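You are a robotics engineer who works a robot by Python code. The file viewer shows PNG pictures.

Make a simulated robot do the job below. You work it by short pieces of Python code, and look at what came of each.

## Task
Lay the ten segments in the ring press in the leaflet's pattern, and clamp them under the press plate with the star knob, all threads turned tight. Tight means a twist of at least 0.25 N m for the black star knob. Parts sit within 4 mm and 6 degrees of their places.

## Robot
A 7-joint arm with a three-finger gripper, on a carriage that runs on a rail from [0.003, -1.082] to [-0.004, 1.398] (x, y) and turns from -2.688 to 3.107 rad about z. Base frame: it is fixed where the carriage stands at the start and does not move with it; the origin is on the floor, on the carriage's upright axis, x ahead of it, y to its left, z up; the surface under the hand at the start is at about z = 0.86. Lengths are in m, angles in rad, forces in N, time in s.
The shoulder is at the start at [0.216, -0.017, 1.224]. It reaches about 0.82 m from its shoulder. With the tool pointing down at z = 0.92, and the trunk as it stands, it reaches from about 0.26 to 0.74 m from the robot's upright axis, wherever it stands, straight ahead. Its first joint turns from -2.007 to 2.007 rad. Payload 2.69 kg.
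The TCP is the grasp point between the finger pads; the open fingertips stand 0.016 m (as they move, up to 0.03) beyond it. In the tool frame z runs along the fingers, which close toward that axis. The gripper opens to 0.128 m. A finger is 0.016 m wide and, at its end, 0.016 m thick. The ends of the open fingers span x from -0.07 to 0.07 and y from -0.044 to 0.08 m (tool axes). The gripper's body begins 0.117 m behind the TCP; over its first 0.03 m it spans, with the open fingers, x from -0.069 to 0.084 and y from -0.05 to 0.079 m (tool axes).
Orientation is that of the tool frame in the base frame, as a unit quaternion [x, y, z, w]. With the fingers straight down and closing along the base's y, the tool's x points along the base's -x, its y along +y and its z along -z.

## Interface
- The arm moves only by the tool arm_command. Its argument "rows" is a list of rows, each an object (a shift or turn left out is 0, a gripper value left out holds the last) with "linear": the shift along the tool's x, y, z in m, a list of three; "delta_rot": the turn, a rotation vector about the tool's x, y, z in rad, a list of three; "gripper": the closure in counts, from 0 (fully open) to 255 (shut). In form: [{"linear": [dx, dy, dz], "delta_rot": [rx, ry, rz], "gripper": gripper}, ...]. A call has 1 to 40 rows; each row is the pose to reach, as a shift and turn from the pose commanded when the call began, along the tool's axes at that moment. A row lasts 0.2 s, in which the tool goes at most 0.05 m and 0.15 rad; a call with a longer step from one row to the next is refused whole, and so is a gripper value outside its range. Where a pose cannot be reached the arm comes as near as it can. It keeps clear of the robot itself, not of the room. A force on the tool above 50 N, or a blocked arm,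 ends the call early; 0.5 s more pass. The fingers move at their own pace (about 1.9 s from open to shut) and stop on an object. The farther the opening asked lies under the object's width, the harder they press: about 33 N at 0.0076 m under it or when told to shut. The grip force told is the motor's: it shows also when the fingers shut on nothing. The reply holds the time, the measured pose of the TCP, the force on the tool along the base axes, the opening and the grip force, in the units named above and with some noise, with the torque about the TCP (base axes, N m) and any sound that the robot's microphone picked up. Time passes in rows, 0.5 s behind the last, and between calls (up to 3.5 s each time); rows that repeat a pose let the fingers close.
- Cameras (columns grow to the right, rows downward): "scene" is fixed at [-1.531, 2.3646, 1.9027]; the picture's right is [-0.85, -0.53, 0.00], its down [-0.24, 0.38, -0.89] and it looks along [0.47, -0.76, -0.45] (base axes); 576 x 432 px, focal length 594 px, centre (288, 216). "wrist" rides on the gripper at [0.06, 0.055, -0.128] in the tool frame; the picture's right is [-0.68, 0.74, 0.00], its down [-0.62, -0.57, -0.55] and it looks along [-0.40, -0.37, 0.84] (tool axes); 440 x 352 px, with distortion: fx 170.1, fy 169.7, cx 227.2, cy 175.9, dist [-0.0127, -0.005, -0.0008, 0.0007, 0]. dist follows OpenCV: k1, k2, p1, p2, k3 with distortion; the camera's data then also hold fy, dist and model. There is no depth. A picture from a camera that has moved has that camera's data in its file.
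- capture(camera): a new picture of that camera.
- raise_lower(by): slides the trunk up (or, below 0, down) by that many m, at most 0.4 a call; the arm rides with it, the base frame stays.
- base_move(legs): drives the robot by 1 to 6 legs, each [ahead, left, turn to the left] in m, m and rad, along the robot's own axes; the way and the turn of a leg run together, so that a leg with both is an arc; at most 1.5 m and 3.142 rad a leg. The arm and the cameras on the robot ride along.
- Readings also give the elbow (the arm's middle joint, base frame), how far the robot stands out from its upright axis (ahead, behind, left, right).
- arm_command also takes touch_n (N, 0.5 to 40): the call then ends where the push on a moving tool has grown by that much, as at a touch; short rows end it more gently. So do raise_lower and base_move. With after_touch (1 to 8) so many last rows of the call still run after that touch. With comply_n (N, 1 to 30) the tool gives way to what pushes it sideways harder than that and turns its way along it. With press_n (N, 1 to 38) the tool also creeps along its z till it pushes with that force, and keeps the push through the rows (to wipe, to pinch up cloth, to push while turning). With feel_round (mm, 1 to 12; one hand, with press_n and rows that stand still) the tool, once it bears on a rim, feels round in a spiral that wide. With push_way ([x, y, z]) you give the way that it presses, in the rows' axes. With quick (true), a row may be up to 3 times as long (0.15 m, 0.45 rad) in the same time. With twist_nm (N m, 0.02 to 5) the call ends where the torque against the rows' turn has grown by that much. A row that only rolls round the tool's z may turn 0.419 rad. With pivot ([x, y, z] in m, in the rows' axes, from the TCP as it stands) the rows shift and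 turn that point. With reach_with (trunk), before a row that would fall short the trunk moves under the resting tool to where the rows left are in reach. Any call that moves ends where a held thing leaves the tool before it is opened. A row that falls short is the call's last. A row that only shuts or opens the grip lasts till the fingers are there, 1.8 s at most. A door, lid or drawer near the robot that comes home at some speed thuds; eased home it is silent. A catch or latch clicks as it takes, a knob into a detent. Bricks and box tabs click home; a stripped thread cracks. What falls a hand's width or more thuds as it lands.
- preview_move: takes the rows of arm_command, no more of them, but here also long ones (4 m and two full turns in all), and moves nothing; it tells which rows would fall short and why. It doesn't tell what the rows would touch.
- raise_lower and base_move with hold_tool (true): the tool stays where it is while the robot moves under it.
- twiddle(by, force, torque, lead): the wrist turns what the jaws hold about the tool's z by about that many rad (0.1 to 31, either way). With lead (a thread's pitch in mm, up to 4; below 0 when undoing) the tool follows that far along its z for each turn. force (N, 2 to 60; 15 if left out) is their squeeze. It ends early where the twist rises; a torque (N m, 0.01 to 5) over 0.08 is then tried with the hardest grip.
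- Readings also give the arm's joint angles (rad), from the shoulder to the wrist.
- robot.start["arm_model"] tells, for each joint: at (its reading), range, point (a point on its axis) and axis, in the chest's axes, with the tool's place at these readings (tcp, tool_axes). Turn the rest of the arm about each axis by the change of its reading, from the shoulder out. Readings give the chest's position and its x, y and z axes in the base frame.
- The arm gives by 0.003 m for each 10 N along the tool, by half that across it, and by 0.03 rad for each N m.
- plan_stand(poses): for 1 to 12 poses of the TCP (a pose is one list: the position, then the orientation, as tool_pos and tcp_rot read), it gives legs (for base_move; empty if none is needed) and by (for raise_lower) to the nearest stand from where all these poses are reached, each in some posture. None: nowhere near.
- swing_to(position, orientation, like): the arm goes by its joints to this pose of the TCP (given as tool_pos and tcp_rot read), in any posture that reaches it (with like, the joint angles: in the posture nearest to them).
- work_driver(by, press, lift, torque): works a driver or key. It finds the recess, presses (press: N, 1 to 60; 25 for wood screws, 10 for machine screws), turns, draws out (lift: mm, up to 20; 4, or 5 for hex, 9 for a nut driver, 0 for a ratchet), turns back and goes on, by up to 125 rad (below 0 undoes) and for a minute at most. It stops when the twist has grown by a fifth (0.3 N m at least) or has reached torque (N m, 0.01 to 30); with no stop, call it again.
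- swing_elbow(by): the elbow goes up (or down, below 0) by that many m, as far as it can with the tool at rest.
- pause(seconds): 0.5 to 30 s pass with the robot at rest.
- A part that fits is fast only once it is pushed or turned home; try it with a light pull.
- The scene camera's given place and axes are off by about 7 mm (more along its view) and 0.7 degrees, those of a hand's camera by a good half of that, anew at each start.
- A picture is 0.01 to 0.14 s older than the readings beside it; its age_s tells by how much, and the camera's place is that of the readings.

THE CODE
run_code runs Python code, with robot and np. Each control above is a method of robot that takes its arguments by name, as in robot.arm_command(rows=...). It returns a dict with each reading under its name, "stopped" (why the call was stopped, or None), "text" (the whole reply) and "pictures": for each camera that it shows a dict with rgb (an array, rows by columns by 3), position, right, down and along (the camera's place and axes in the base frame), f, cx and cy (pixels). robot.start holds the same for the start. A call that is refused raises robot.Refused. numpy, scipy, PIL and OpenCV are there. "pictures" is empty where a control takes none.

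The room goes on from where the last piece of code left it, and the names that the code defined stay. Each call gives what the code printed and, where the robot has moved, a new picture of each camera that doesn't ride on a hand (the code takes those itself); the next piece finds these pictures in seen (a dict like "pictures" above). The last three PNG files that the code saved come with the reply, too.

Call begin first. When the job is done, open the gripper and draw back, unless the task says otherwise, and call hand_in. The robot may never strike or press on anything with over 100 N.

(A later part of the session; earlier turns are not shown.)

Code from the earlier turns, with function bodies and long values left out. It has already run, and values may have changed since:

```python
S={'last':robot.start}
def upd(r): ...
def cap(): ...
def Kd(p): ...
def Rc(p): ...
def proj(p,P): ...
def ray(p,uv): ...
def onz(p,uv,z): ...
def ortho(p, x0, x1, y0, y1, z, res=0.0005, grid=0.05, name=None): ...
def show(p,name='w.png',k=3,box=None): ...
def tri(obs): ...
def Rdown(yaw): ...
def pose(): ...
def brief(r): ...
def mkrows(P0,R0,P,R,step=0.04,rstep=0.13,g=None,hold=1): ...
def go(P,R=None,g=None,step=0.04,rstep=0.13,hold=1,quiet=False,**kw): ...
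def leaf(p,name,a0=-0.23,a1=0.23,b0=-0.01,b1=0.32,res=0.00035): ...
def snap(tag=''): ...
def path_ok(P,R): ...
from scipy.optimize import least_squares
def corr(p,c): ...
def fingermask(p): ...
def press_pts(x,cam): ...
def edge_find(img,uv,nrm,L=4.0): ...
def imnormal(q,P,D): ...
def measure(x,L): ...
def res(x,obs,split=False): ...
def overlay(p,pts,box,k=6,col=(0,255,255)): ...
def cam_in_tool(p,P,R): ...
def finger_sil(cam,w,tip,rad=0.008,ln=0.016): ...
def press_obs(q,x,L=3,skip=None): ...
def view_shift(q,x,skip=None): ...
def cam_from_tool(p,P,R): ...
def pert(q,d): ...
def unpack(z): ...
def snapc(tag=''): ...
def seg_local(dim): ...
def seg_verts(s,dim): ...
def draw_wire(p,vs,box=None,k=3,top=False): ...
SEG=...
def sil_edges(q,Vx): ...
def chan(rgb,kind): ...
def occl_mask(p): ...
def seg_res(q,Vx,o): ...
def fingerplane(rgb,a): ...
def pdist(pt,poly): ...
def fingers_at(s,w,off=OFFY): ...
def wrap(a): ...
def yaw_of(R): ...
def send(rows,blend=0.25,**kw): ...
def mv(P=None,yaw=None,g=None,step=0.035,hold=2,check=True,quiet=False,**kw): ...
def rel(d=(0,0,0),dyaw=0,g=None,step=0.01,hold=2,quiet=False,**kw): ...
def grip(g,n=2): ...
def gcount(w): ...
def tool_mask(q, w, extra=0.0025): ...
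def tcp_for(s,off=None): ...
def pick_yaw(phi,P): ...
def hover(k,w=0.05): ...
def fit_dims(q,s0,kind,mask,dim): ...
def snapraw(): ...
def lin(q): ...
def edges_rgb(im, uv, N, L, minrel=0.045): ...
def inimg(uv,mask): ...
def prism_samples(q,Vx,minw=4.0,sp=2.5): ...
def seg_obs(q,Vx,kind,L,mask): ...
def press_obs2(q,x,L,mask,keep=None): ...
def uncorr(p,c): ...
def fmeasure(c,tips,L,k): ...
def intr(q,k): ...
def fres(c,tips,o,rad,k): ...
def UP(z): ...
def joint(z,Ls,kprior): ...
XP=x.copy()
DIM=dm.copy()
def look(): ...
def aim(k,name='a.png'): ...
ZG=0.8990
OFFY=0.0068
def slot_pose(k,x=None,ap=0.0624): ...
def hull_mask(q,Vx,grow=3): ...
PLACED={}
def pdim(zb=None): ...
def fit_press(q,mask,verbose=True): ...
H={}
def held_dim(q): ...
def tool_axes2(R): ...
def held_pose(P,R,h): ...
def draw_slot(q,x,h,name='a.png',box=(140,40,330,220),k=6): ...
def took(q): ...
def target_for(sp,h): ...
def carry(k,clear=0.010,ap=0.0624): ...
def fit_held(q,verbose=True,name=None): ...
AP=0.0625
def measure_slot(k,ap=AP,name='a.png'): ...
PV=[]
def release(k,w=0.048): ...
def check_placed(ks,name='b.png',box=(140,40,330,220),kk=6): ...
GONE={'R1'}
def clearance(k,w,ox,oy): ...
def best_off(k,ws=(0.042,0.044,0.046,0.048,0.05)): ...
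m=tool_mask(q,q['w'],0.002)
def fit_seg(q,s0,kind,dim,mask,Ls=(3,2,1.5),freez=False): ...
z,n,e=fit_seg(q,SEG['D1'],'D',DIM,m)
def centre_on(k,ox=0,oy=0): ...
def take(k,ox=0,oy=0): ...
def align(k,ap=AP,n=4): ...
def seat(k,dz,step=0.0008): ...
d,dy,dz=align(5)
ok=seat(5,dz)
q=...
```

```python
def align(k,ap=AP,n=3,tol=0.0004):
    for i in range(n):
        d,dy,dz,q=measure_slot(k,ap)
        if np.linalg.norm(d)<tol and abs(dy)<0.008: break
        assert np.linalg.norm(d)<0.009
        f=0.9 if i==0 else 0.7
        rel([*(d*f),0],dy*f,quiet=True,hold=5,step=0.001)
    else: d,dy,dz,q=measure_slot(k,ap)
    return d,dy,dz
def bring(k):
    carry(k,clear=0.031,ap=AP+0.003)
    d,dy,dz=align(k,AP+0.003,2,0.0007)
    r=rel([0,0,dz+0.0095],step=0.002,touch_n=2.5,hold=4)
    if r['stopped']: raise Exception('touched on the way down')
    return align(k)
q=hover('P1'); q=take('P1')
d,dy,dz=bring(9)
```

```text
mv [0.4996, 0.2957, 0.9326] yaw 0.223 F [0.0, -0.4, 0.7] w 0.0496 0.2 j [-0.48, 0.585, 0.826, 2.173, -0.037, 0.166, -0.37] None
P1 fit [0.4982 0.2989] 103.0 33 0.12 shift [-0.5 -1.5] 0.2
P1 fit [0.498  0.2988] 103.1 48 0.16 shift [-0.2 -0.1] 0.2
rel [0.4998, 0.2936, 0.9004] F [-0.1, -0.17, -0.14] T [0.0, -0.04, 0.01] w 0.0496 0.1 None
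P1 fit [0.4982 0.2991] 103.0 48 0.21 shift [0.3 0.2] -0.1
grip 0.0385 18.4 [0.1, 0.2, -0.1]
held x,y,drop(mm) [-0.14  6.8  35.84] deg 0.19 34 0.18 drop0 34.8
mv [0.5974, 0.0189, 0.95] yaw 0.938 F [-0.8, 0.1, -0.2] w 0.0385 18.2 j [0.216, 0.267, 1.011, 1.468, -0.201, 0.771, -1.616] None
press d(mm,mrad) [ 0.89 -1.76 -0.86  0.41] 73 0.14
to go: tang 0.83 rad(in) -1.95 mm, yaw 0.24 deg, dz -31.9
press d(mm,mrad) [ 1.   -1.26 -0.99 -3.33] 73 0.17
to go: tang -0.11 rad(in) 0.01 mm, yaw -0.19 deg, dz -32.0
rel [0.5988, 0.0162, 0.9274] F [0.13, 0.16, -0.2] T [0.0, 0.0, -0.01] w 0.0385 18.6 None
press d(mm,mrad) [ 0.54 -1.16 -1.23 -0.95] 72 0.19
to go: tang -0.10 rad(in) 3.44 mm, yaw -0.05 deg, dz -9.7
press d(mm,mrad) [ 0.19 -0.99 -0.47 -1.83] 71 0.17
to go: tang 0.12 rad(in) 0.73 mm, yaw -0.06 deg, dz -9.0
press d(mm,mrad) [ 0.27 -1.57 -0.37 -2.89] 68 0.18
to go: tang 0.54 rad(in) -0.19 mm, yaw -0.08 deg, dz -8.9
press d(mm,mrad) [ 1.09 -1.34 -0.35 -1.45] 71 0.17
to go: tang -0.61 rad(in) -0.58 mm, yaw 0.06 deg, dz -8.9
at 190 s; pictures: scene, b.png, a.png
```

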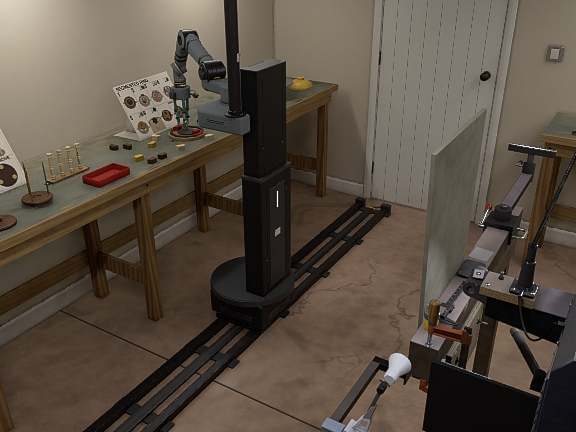

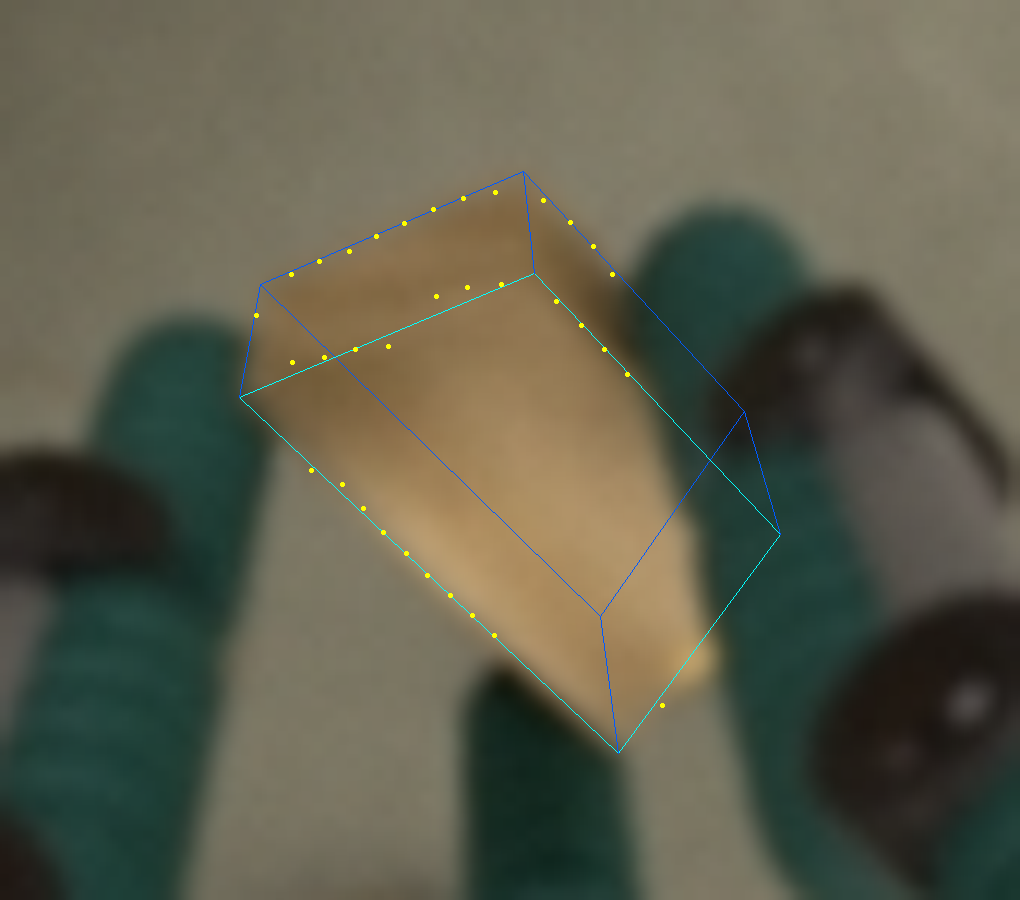

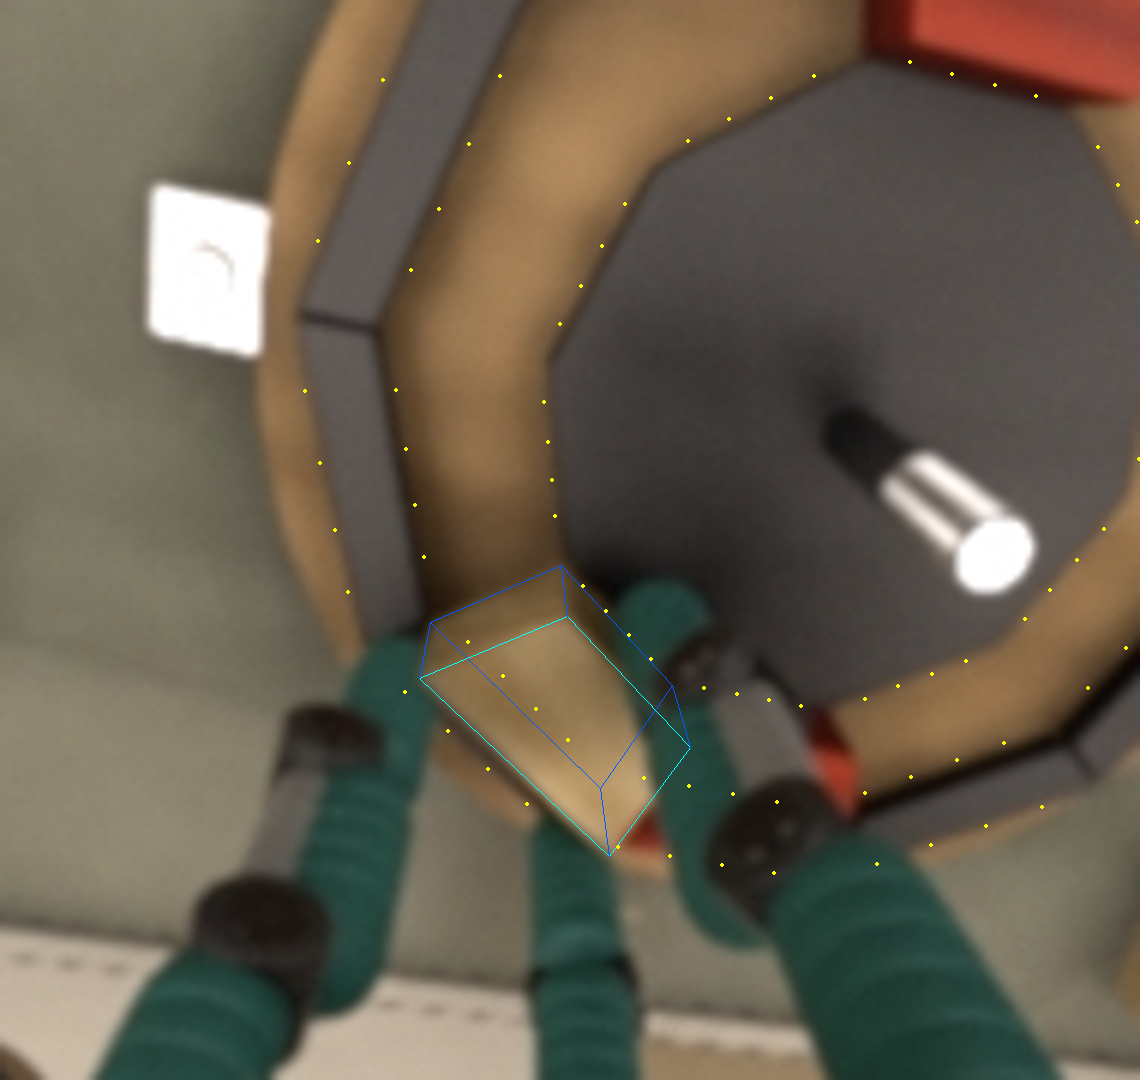

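```python
rel([*(d*0.6),0],0,quiet=True,hold=4,step=0.001)
d,dy,dz,q=measure_slot(9)
ok=seat(9,dz)
if ok: q=release(9)
```

```text
press d(mm,mrad) [ 1.6  -1.24 -0.39 -1.84] 71 0.15
to go: tang -0.60 rad(in) -0.59 mm, yaw 0.04 deg, dz -8.9
  resync stopped in row 14: the force on the tool changed by as much as was asked; the commanded pose now lies on the row's line, as far along as the tool got 0.0024 0.003
seat F [0.4, -0.3, 0.6] w 0.0385 touch
press d(mm,mrad) [ 0.94 -1.62 -0.52  0.92] 72 0.18
to go: tang -0.64 rad(in) -0.46 mm, yaw 0.03 deg, dz 0.6
press d(mm,mrad) [ 0.55 -1.33 -0.7  -6.21] 74 0.16
slot 9 tang 0.27 in 0.60 deg 0.31 30 0.06
at 197 s; pictures: scene, a.png, b.png
```

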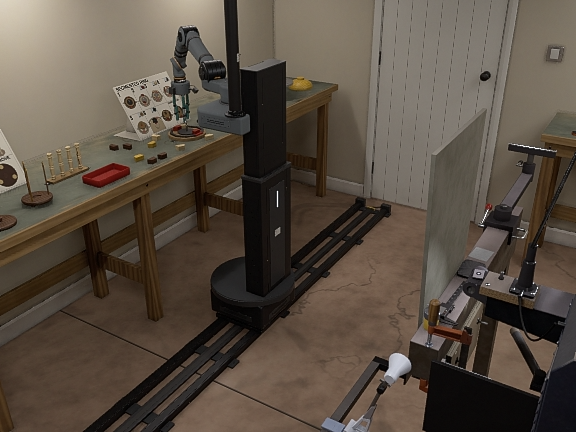

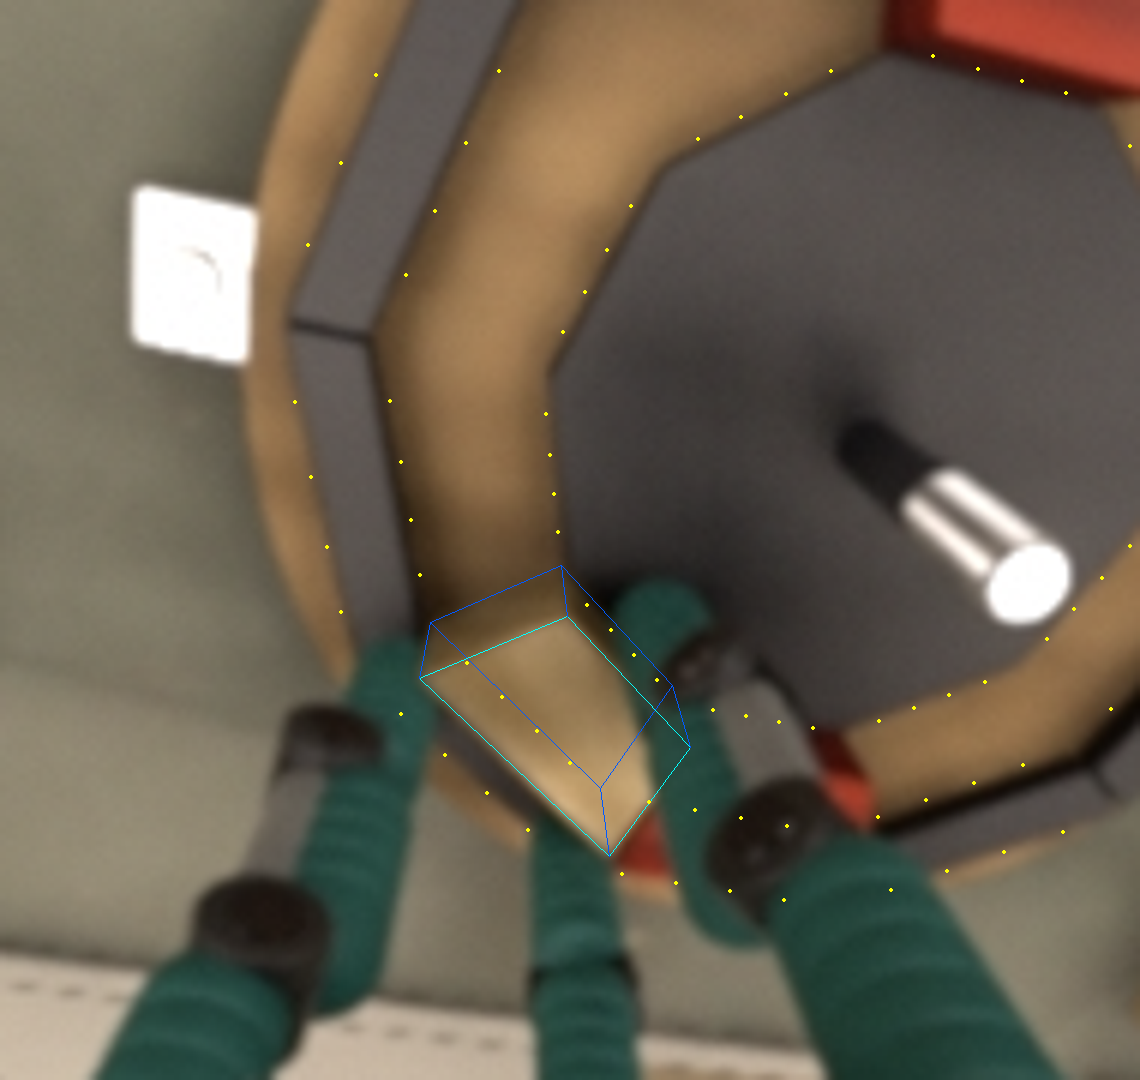

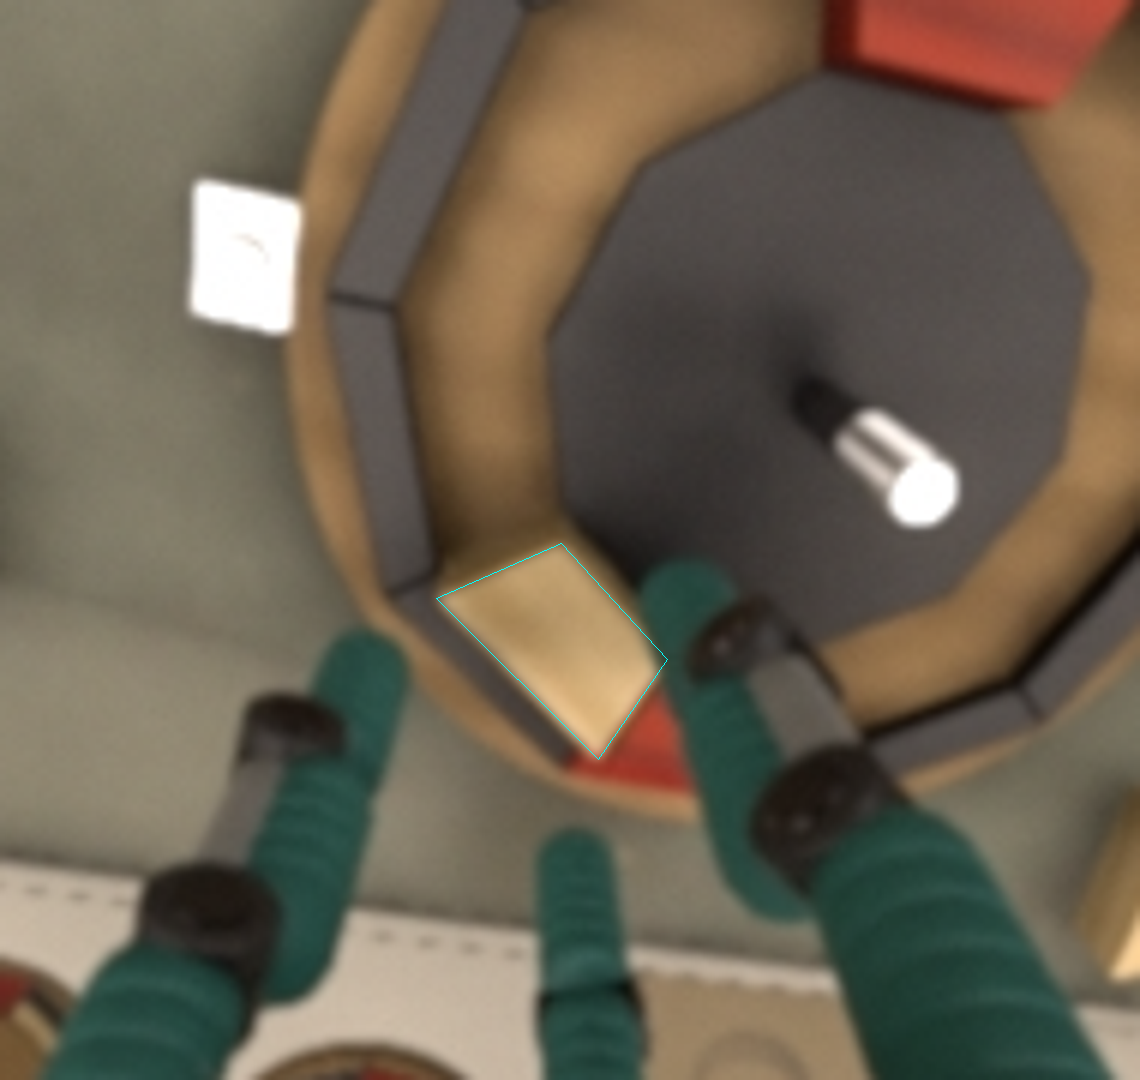

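```python
def align(k,ap=AP,n=3,tol=0.0005):
    for i in range(n):
        d,dy,dz,q=measure_slot(k,ap)
        if np.linalg.norm(d)<tol and abs(dy)<0.008: break
        assert np.linalg.norm(d)<0.009
        f=0.92 if i==0 else 0.6
        rel([*(d*f),0],dy*f,quiet=True,hold=5,step=0.001)
    else: d,dy,dz,q=measure_slot(k,ap)
    return d,dy,dz
q=hover('P2'); q=take('P2')
d,dy,dz=bring(1)
ok=seat(1,dz)
if ok: q=release(1)
```

```text
mv [0.4282, 0.2465, 0.9304] yaw 1.018 F [0.1, 0.4, 0.0] w 0.0496 0.1 j [-0.445, 0.766, 0.661, 2.482, -0.049, -0.002, -1.288] None
P2 fit [0.4203 0.2468] 148.6 34 0.14 shift [-0.8 -1.6] 0.2
P2 fit [0.4205 0.2466] 149.0 45 0.17 shift [ 0.2 -0.2] 0.4
rel [0.4261, 0.2437, 0.8997] F [-0.18, 0.06, -0.31] T [0.01, -0.01, -0.02] w 0.0496 0.0 None
P2 fit [0.4206 0.247 ] 148.7 44 0.16 shift [0.2 0.4] -0.3
grip 0.0382 17.7 [-0.3, -0.4, -0.4]
held x,y,drop(mm) [2.000e-02 6.750e+00 3.534e+01] deg 0.2 36 0.14 drop0 34.8
mv [0.5982, 0.1039, 0.9495] yaw 2.198 F [-0.2, -0.6, -0.7] w 0.0382 17.5 j [-0.093, 0.501, 0.86, 1.59, -0.213, 0.806, -2.81] None
press d(mm,mrad) [ 1.02 -1.09 -0.7   0.13] 59 0.16
to go: tang 1.48 rad(in) -0.08 mm, yaw 0.06 deg, dz -31.7
press d(mm,mrad) [ 0.33 -1.63 -0.61  1.16] 57 0.16
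to go: tang 0.08 rad(in) 0.86 mm, yaw 0.06 deg, dz -31.6
press d(mm,mrad) [ 0.84 -1.49 -0.52  2.44] 57 0.17
to go: tang 0.12 rad(in) -0.15 mm, yaw 0.10 deg, dz -31.5
rel [0.5975, 0.1032, 0.9278] F [0.27, -0.08, 0.02] T [-0.01, -0.01, 0.03] w 0.0382 17.3 None
press d(mm,mrad) [ 0.65 -1.1  -1.45  1.96] 56 0.17
to go: tang -0.25 rad(in) 2.78 mm, yaw 0.07 deg, dz -10.4
press d(mm,mrad) [ 0.43 -1.2  -0.49  1.55] 52 0.16
to go: tang -0.04 rad(in) 0.46 mm, yaw -0.02 deg, dz -9.5
  resync stopped in row 17: the force on the tool changed by as much as was asked; the commanded pose now lies on the row's line, as far along as the tool got 0.0025 0.005
seat F [-0.1, 0.2, 0.5] w 0.0382 touch
press d(mm,mrad) [ 0.56 -0.96 -0.08  0.21] 57 0.23
to go: tang -0.50 rad(in) 0.48 mm, yaw 0.15 deg, dz 0.9
press d(mm,mrad) [ 0.05 -1.51  0.53 -0.99] 54 0.16
slot 1 tang 0.49 in -0.08 deg -0.01 26 0.07
at 233 s; pictures: scene, a.png, b.png
```

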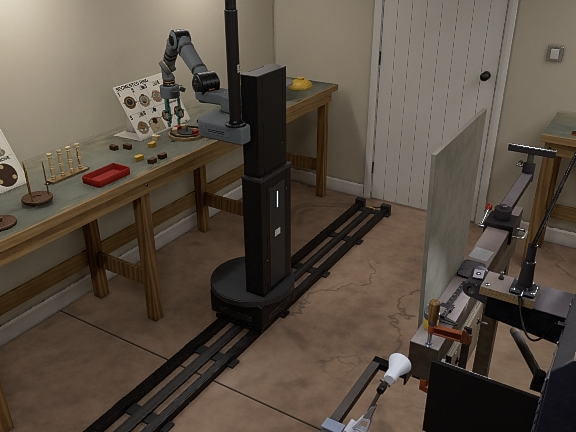

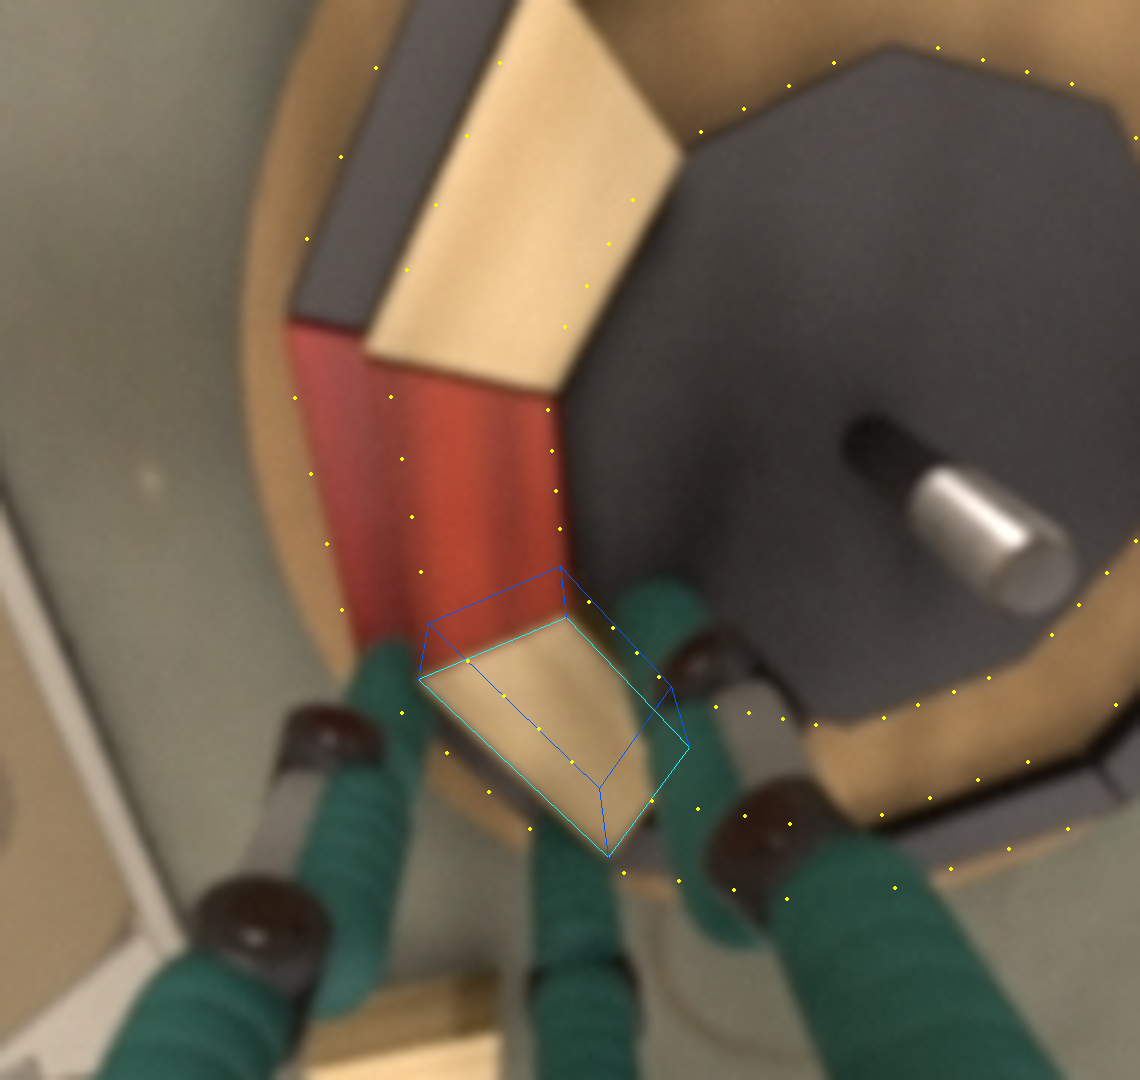

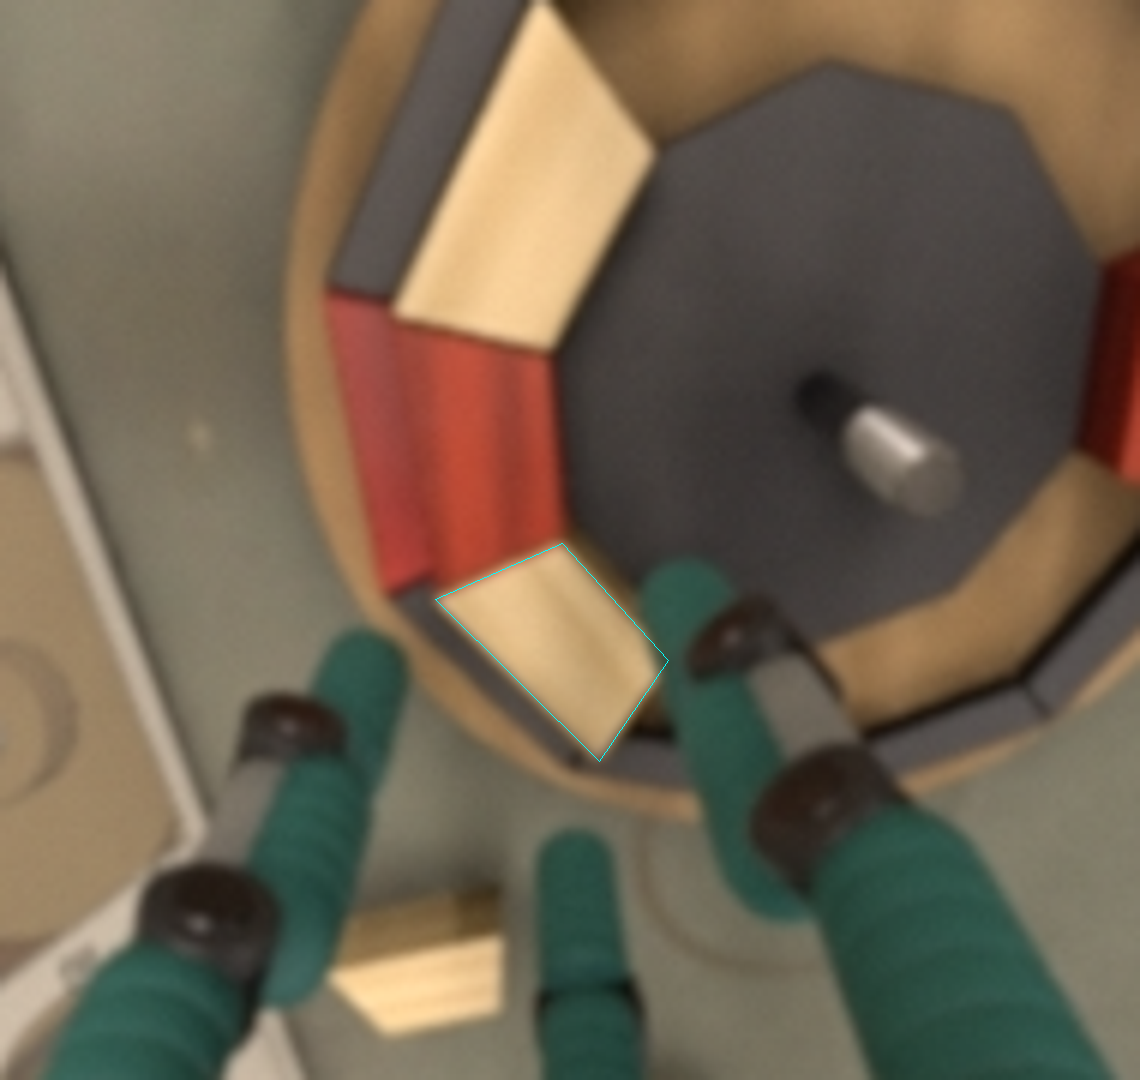

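```python
q=hover('P3'); q=take('P3')
d,dy,dz=bring(6)
ok=seat(6,dz)
if ok: q=release(6)
```

```text
mv [0.6376, 0.1925, 0.932] yaw 0.161 F [0.5, 1.0, -0.1] w 0.0499 0.1 j [-0.426, 0.709, 1.009, 1.339, -0.243, 0.925, -0.689] None
P3 fit [0.6354 0.1988] 98.9 34 0.13 shift [-0.6 -1. ] -0.3
P3 fit [0.6351 0.1987] 98.8 49 0.2 shift [-0.3 -0.1] -0.2
rel [0.6368, 0.1916, 0.8992] F [-0.15, -0.06, -0.1] T [0.0, -0.01, -0.02] w 0.0499 0.0 None
P3 fit [0.6353 0.1994] 99.1 47 0.17 shift [0.2 0.7] 0.3
grip 0.0383 18.7 [0.2, 0.2, 0.0]
held x,y,drop(mm) [-0.5   6.77 34.85] deg 0.07 31 0.25 drop0 34.8
mv [0.4802, 0.0206, 0.9502] yaw -0.941 F [-0.6, -0.3, -0.7] w 0.0383 18.2 j [-0.408, 1.23, 0.836, 1.66, -0.192, 0.745, -0.075] None
press d(mm,mrad) [ 0.44 -1.59  0.08 -1.97] 47 0.13
to go: tang -1.88 rad(in) -0.70 mm, yaw -0.09 deg, dz -31.2
press d(mm,mrad) [-0.29 -1.22  0.28  1.83] 47 0.2
to go: tang 0.30 rad(in) -0.42 mm, yaw 0.21 deg, dz -31.0
rel [0.4825, 0.0164, 0.9278] F [-0.18, -0.14, -0.5] T [0.03, 0.01, 0.03] w 0.0383 18.5 None
press d(mm,mrad) [-0.24 -0.78  0.    0.68] 41 0.22
to go: tang 0.72 rad(in) 2.87 mm, yaw 0.14 deg, dz -9.8
press d(mm,mrad) [-0.22 -0.21 -0.29  0.75] 44 0.21
to go: tang 0.51 rad(in) 0.59 mm, yaw 0.02 deg, dz -10.1
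press d(mm,mrad) [-0.26 -0.33 -0.21  1.77] 41 0.15
to go: tang 0.05 rad(in) 0.13 mm, yaw 0.06 deg, dz -10.0
  resync stopped in row 17: the force on the tool changed by as much as was asked; the commanded pose now lies on the row's line, as far along as the tool got 0.0023 0.003
seat F [0.4, -0.5, -0.2] w 0.0383 touch
press d(mm,mrad) [ 0.47 -1.21 -0.4  -0.36] 41 0.18
to go: tang -0.02 rad(in) 0.61 mm, yaw -0.02 deg, dz 0.7
press d(mm,mrad) [ 0.45 -1.68 -0.17 -1.6 ] 49 0.14
slot 6 tang -0.30 in -0.21 deg -0.11 25 0.09
at 270 s; pictures: scene, a.png, b.png
```

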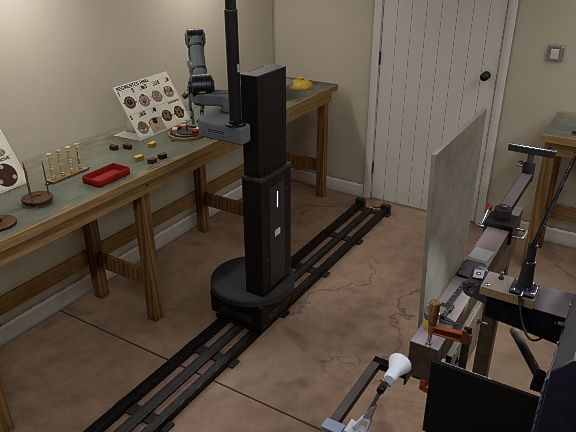

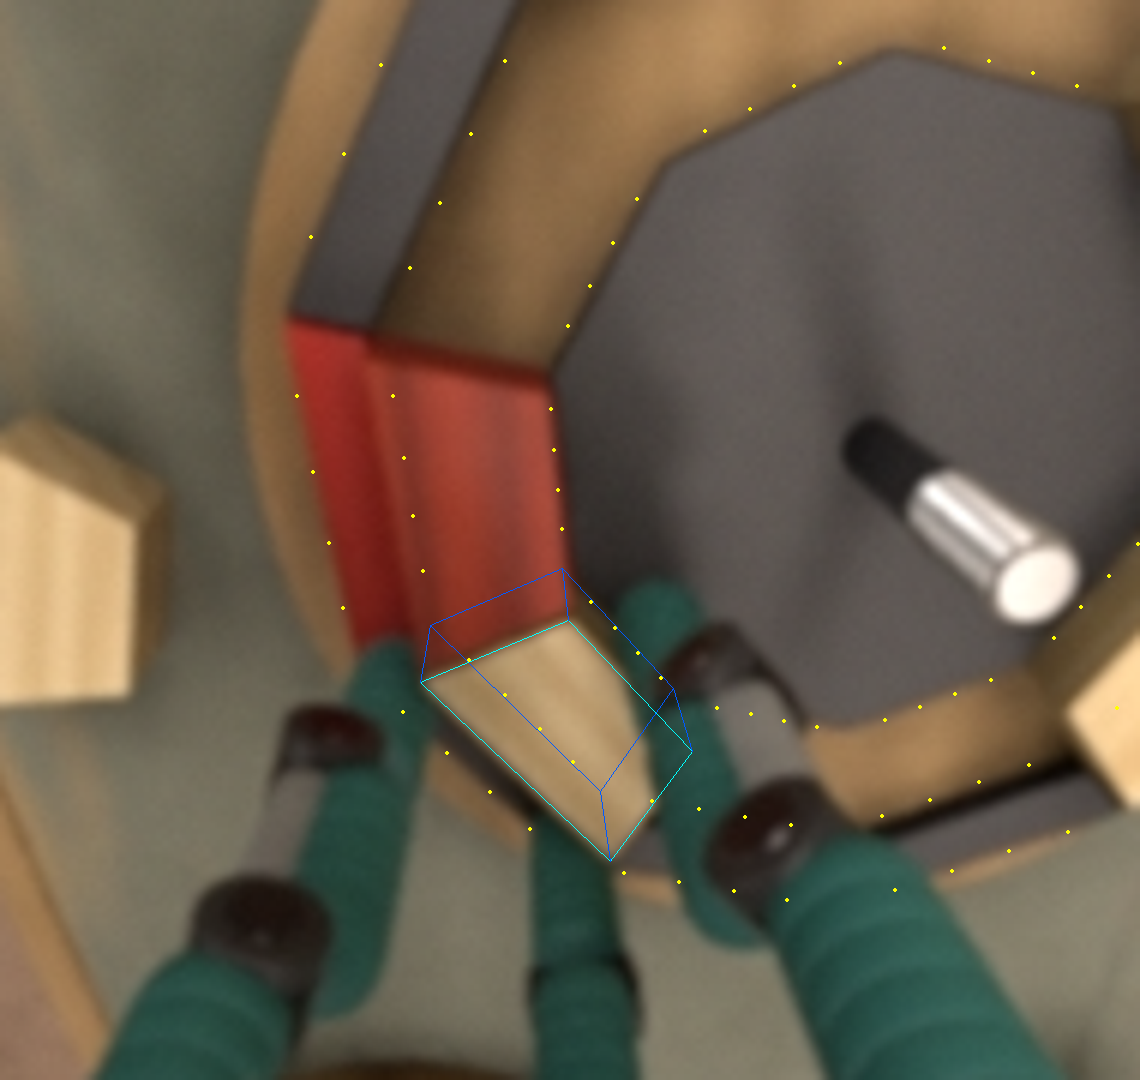

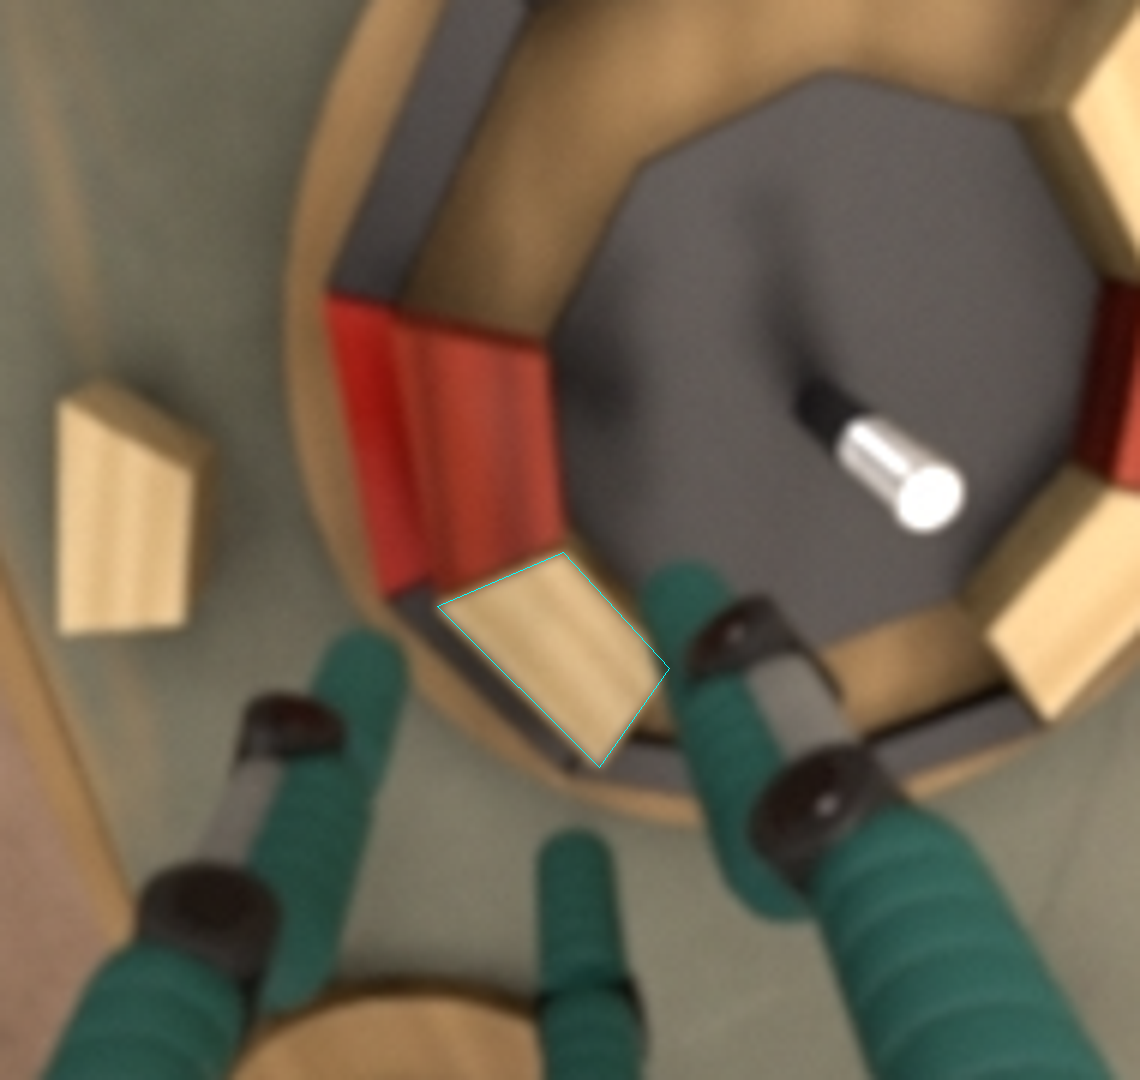

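```python
q=hover('P4',0.047); q=take('P4')
d,dy,dz=bring(4)
ok=seat(4,dz)
if ok: q=release(4)
```

```text
mv [0.3961, 0.0522, 0.9319] yaw -1.914 F [-0.2, 0.4, 0.0] w 0.0479 0.0 j [-0.585, 1.536, 0.745, 1.946, -0.138, 0.524, 0.834] None
P4 fit [0.4031 0.0476] -20.1 32 0.11 shift [ 0.6 -1.9] -0.4
P4 fit [0.4032 0.048 ] -20.0 44 0.1 shift [0.1 0.4] 0.1
rel [0.3968, 0.0502, 0.8992] F [0.31, -0.42, 0.04] T [0.0, -0.02, 0.01] w 0.0479 0.1 None
P4 fit [0.4022 0.0485] -19.9 43 0.09 shift [-1.   0.5] 0.2
grip 0.0387 18.5 [0.6, 0.2, -0.2]
held x,y,drop(mm) [ 0.09  6.81 35.08] deg -0.18 31 0.15 drop0 34.8
mv [0.4814, 0.1033, 0.9493] yaw -2.192 F [0.2, -0.7, -0.2] w 0.0387 19.1 j [-0.621, 1.311, 0.759, 1.801, -0.18, 0.679, 1.333] None
press d(mm,mrad) [ 0.64 -1.61  0.04 -1.69] 52 0.11
to go: tang -0.90 rad(in) 1.36 mm, yaw -0.12 deg, dz -31.0
press d(mm,mrad) [ 0.56 -2.29  0.02 -3.06] 51 0.13
to go: tang -0.57 rad(in) 0.44 mm, yaw -0.09 deg, dz -31.0
press d(mm,mrad) [ 0.89 -2.27  0.07  3.26] 52 0.14
to go: tang -0.48 rad(in) 0.44 mm, yaw 0.33 deg, dz -31.0
rel [0.4808, 0.1013, 0.9277] F [-0.36, -0.32, -0.44] T [-0.02, 0.01, 0.02] w 0.0387 18.2 None
press d(mm,mrad) [ 0.81 -1.81 -0.19  2.69] 49 0.13
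to go: tang -0.11 rad(in) 3.10 mm, yaw 0.29 deg, dz -9.8
press d(mm,mrad) [-0.01 -2.01  0.    1.08] 50 0.12
to go: tang -0.54 rad(in) -0.30 mm, yaw -0.07 deg, dz -9.6
press d(mm,mrad) [-0.38 -2.2   0.03  0.4 ] 49 0.12
to go: tang -0.54 rad(in) -0.32 mm, yaw -0.07 deg, dz -9.5
press d(mm,mrad) [ 0.12 -1.87  0.01 -0.07] 50 0.13
to go: tang 0.38 rad(in) 0.10 mm, yaw -0.05 deg, dz -9.6
  resync stopped in row 17: the force on the tool changed by as much as was asked; the commanded pose now lies on the row's line, as far along as the tool got 0.0023 0.003
seat F [-1.0, 0.5, 0.2] w 0.0387 touch
press d(mm,mrad) [-0.77 -0.93 -0.61  1.09] 51 0.11
to go: tang -0.15 rad(in) -0.02 mm, yaw -0.09 deg, dz 0.5
press d(mm,mrad) [-1.09 -0.69 -0.24  0.19] 55 0.12
slot 4 tang 0.40 in 0.19 deg 0.19 32 0.1
at 306 s; pictures: scene, a.png, b.png
```

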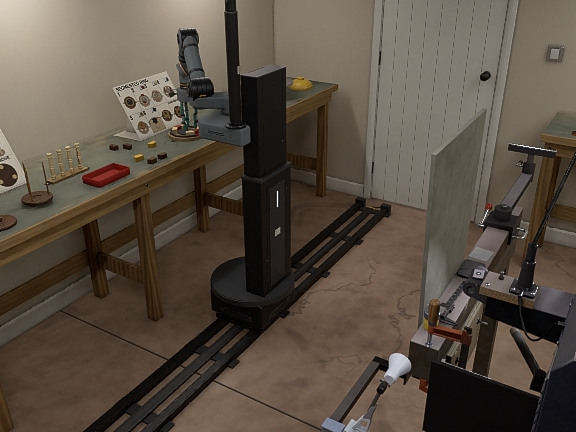

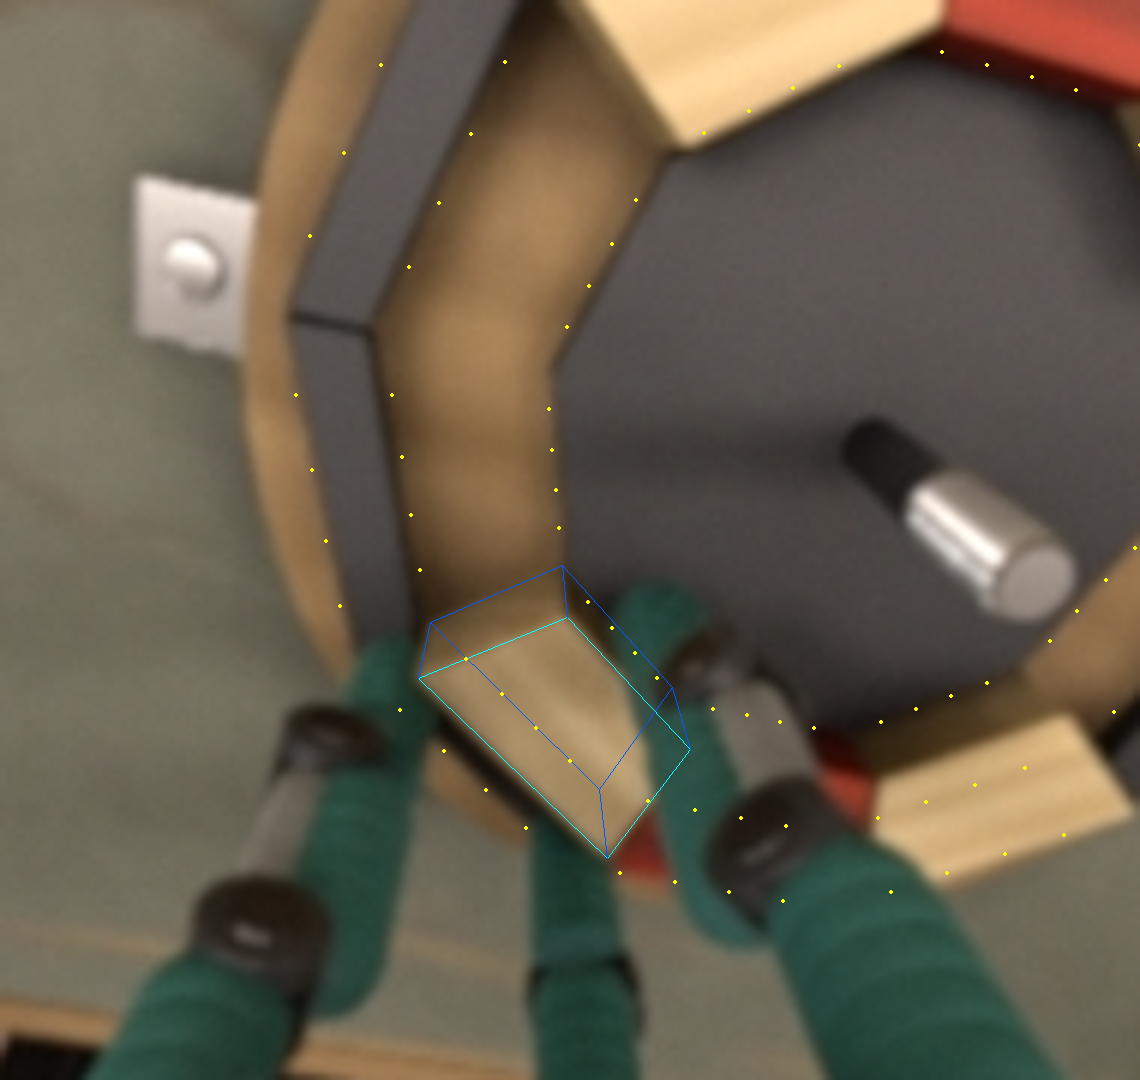

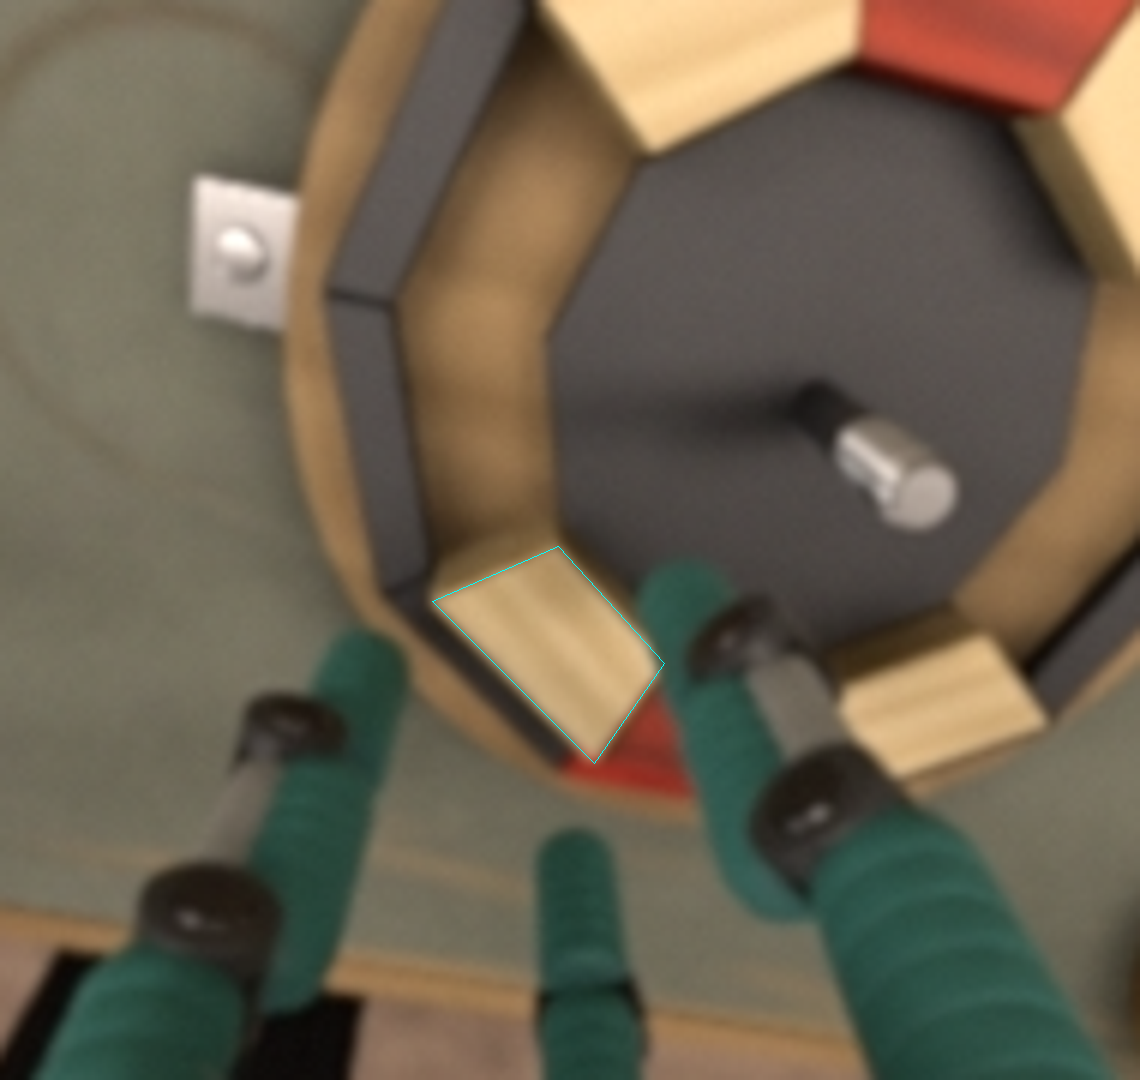

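```python
def fit_press(q,mask,verbose=True):
    d=np.zeros(4)
    def xx(d):
        x=XP.copy(); x[:3]+=d[[0,1,3]]; x[[3,4,6]]+=d[2]; return x
    rod=np.array([[XP[0]+a,XP[1]+b,z] for a in(-.005,.005) for b in(-.005,.005) for z in (0.885,0.95)])
    m0=mask|hull_mask(q,rod,3); m1=m0.copy()
    for k,s_ in PLACED.items(): m1=m1|hull_mask(q,seg_verts(s_,pdim()),4)
    ks=[k for k in PLACED if k in(1,4,6,9)]
    def VS(d):
        x=xx(d); return np.concatenate([seg_verts(slot_pose(k,x,AP),pdim(x[3])) for k in ks])
    for L in (3,2,1.5):
        idx,E,N=press_obs2(q,xx(d),L,m1)
        vs=VS(d); oo=[]
        for n_ in range(len(ks)):
            o=seg_obs(q,vs[8*n_:8*n_+8],'',L,m0); o=o[(o[:,0]>=4)&(o[:,1]>=4)][::3]; o[:,:2]+=8*n_; oo.append(o)
        oo=np.concatenate(oo)
        cam=q['position']
        s=least_squares(lambda d:np.r_[((proj(q,press_pts(xx(d),cam)[0][idx])-E)*N).sum(1)/0.5,seg_res(q,VS(d),oo)/0.8,d[3]/0.01,d[2]/0.002],d,loss='soft_l1',f_scale=1.0,x_scale=[.001,.001,.001,.01]); d=s.x
    if verbose: print('press d(mm,mrad)',np.round(d*1000,2),len(idx),len(oo),round(float(np.median(np.abs(s.fun))*0.5),2))
    return xx(d)
for q_,m_,x_ in PV[-3:]:
    pl=PLACED.pop(4); fit_press(q_,m_); PLACED[4]=pl
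q=hover('D1'); q=take('D1')
d,dy,dz=bring(8)
```

```text
press d(mm,mrad) [-0.26 -2.1  -0.03  2.5 ] 49 40 0.16
press d(mm,mrad) [ 0.19 -1.78 -0.06  1.52] 49 41 0.17
press d(mm,mrad) [-0.65 -0.85 -0.68  2.97] 45 42 0.18
mv [0.4256, 0.3817, 0.9313] yaw 1.446 F [-0.2, 0.2, 0.7] w 0.0493 0.1 j [-0.859, 0.826, 0.597, 2.381, -0.045, 0.188, -1.459] None
D1 fit [0.418  0.3822] 173.9 33 0.13 shift [0.3 0.1] 1.1
D1 fit [0.4179 0.3823] 173.5 47 0.11 shift [-0.1  0.1] -0.4
rel [0.4248, 0.3806, 0.8985] F [0.19, -0.05, 0.08] T [-0.01, -0.03, -0.01] w 0.0493 0.0 None
D1 fit [0.4172 0.3827] 173.4 44 0.16 shift [-0.6  0.4] -0.1
grip 0.0382 18.8 [0.3, -0.8, 1.1]
held x,y,drop(mm) [ 0.28  6.77 34.92] deg -0.13 35 0.1 drop0 34.8
mv [0.5607, -0.0082, 0.9467] yaw 0.321 F [0.2, -0.2, -0.4] w 0.0382 18.8 j [-0.112, 0.792, 0.929, 1.403, -0.25, 0.944, -1.25] None
press d(mm,mrad) [ 0.82 -0.53  0.2   3.68] 37 50 0.17
to go: tang -1.33 rad(in) -0.74 mm, yaw 0.13 deg, dz -30.2
press d(mm,mrad) [ 0.61 -0.62  0.28  5.78] 39 50 0.15
to go: tang -0.03 rad(in) -0.08 mm, yaw 0.13 deg, dz -30.1
rel [0.5637, -0.0073, 0.9282] F [-0.38, 0.11, -0.33] T [-0.05, -0.01, -0.03] w 0.0382 18.5 None
press d(mm,mrad) [ 0.04 -1.32 -0.89  6.21] 35 51 0.17
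to go: tang 0.70 rad(in) 2.44 mm, yaw 0.16 deg, dz -10.7
press d(mm,mrad) [ 0.01 -0.69 -0.54  7.63] 31 52 0.15
to go: tang -0.21 rad(in) 0.80 mm, yaw 0.09 deg, dz -10.3
press d(mm,mrad) [ 0.5  -1.06 -0.46  8.95] 34 53 0.15
to go: tang -0.53 rad(in) -0.19 mm, yaw 0.11 deg, dz -10.2
press d(mm,mrad) [-0.04 -0.98 -0.53 10.28] 33 52 0.16
to go: tang 0.19 rad(in) 0.18 mm, yaw 0.12 deg, dz -10.3
at 339 s; pictures: scene, b.png, a.png
```

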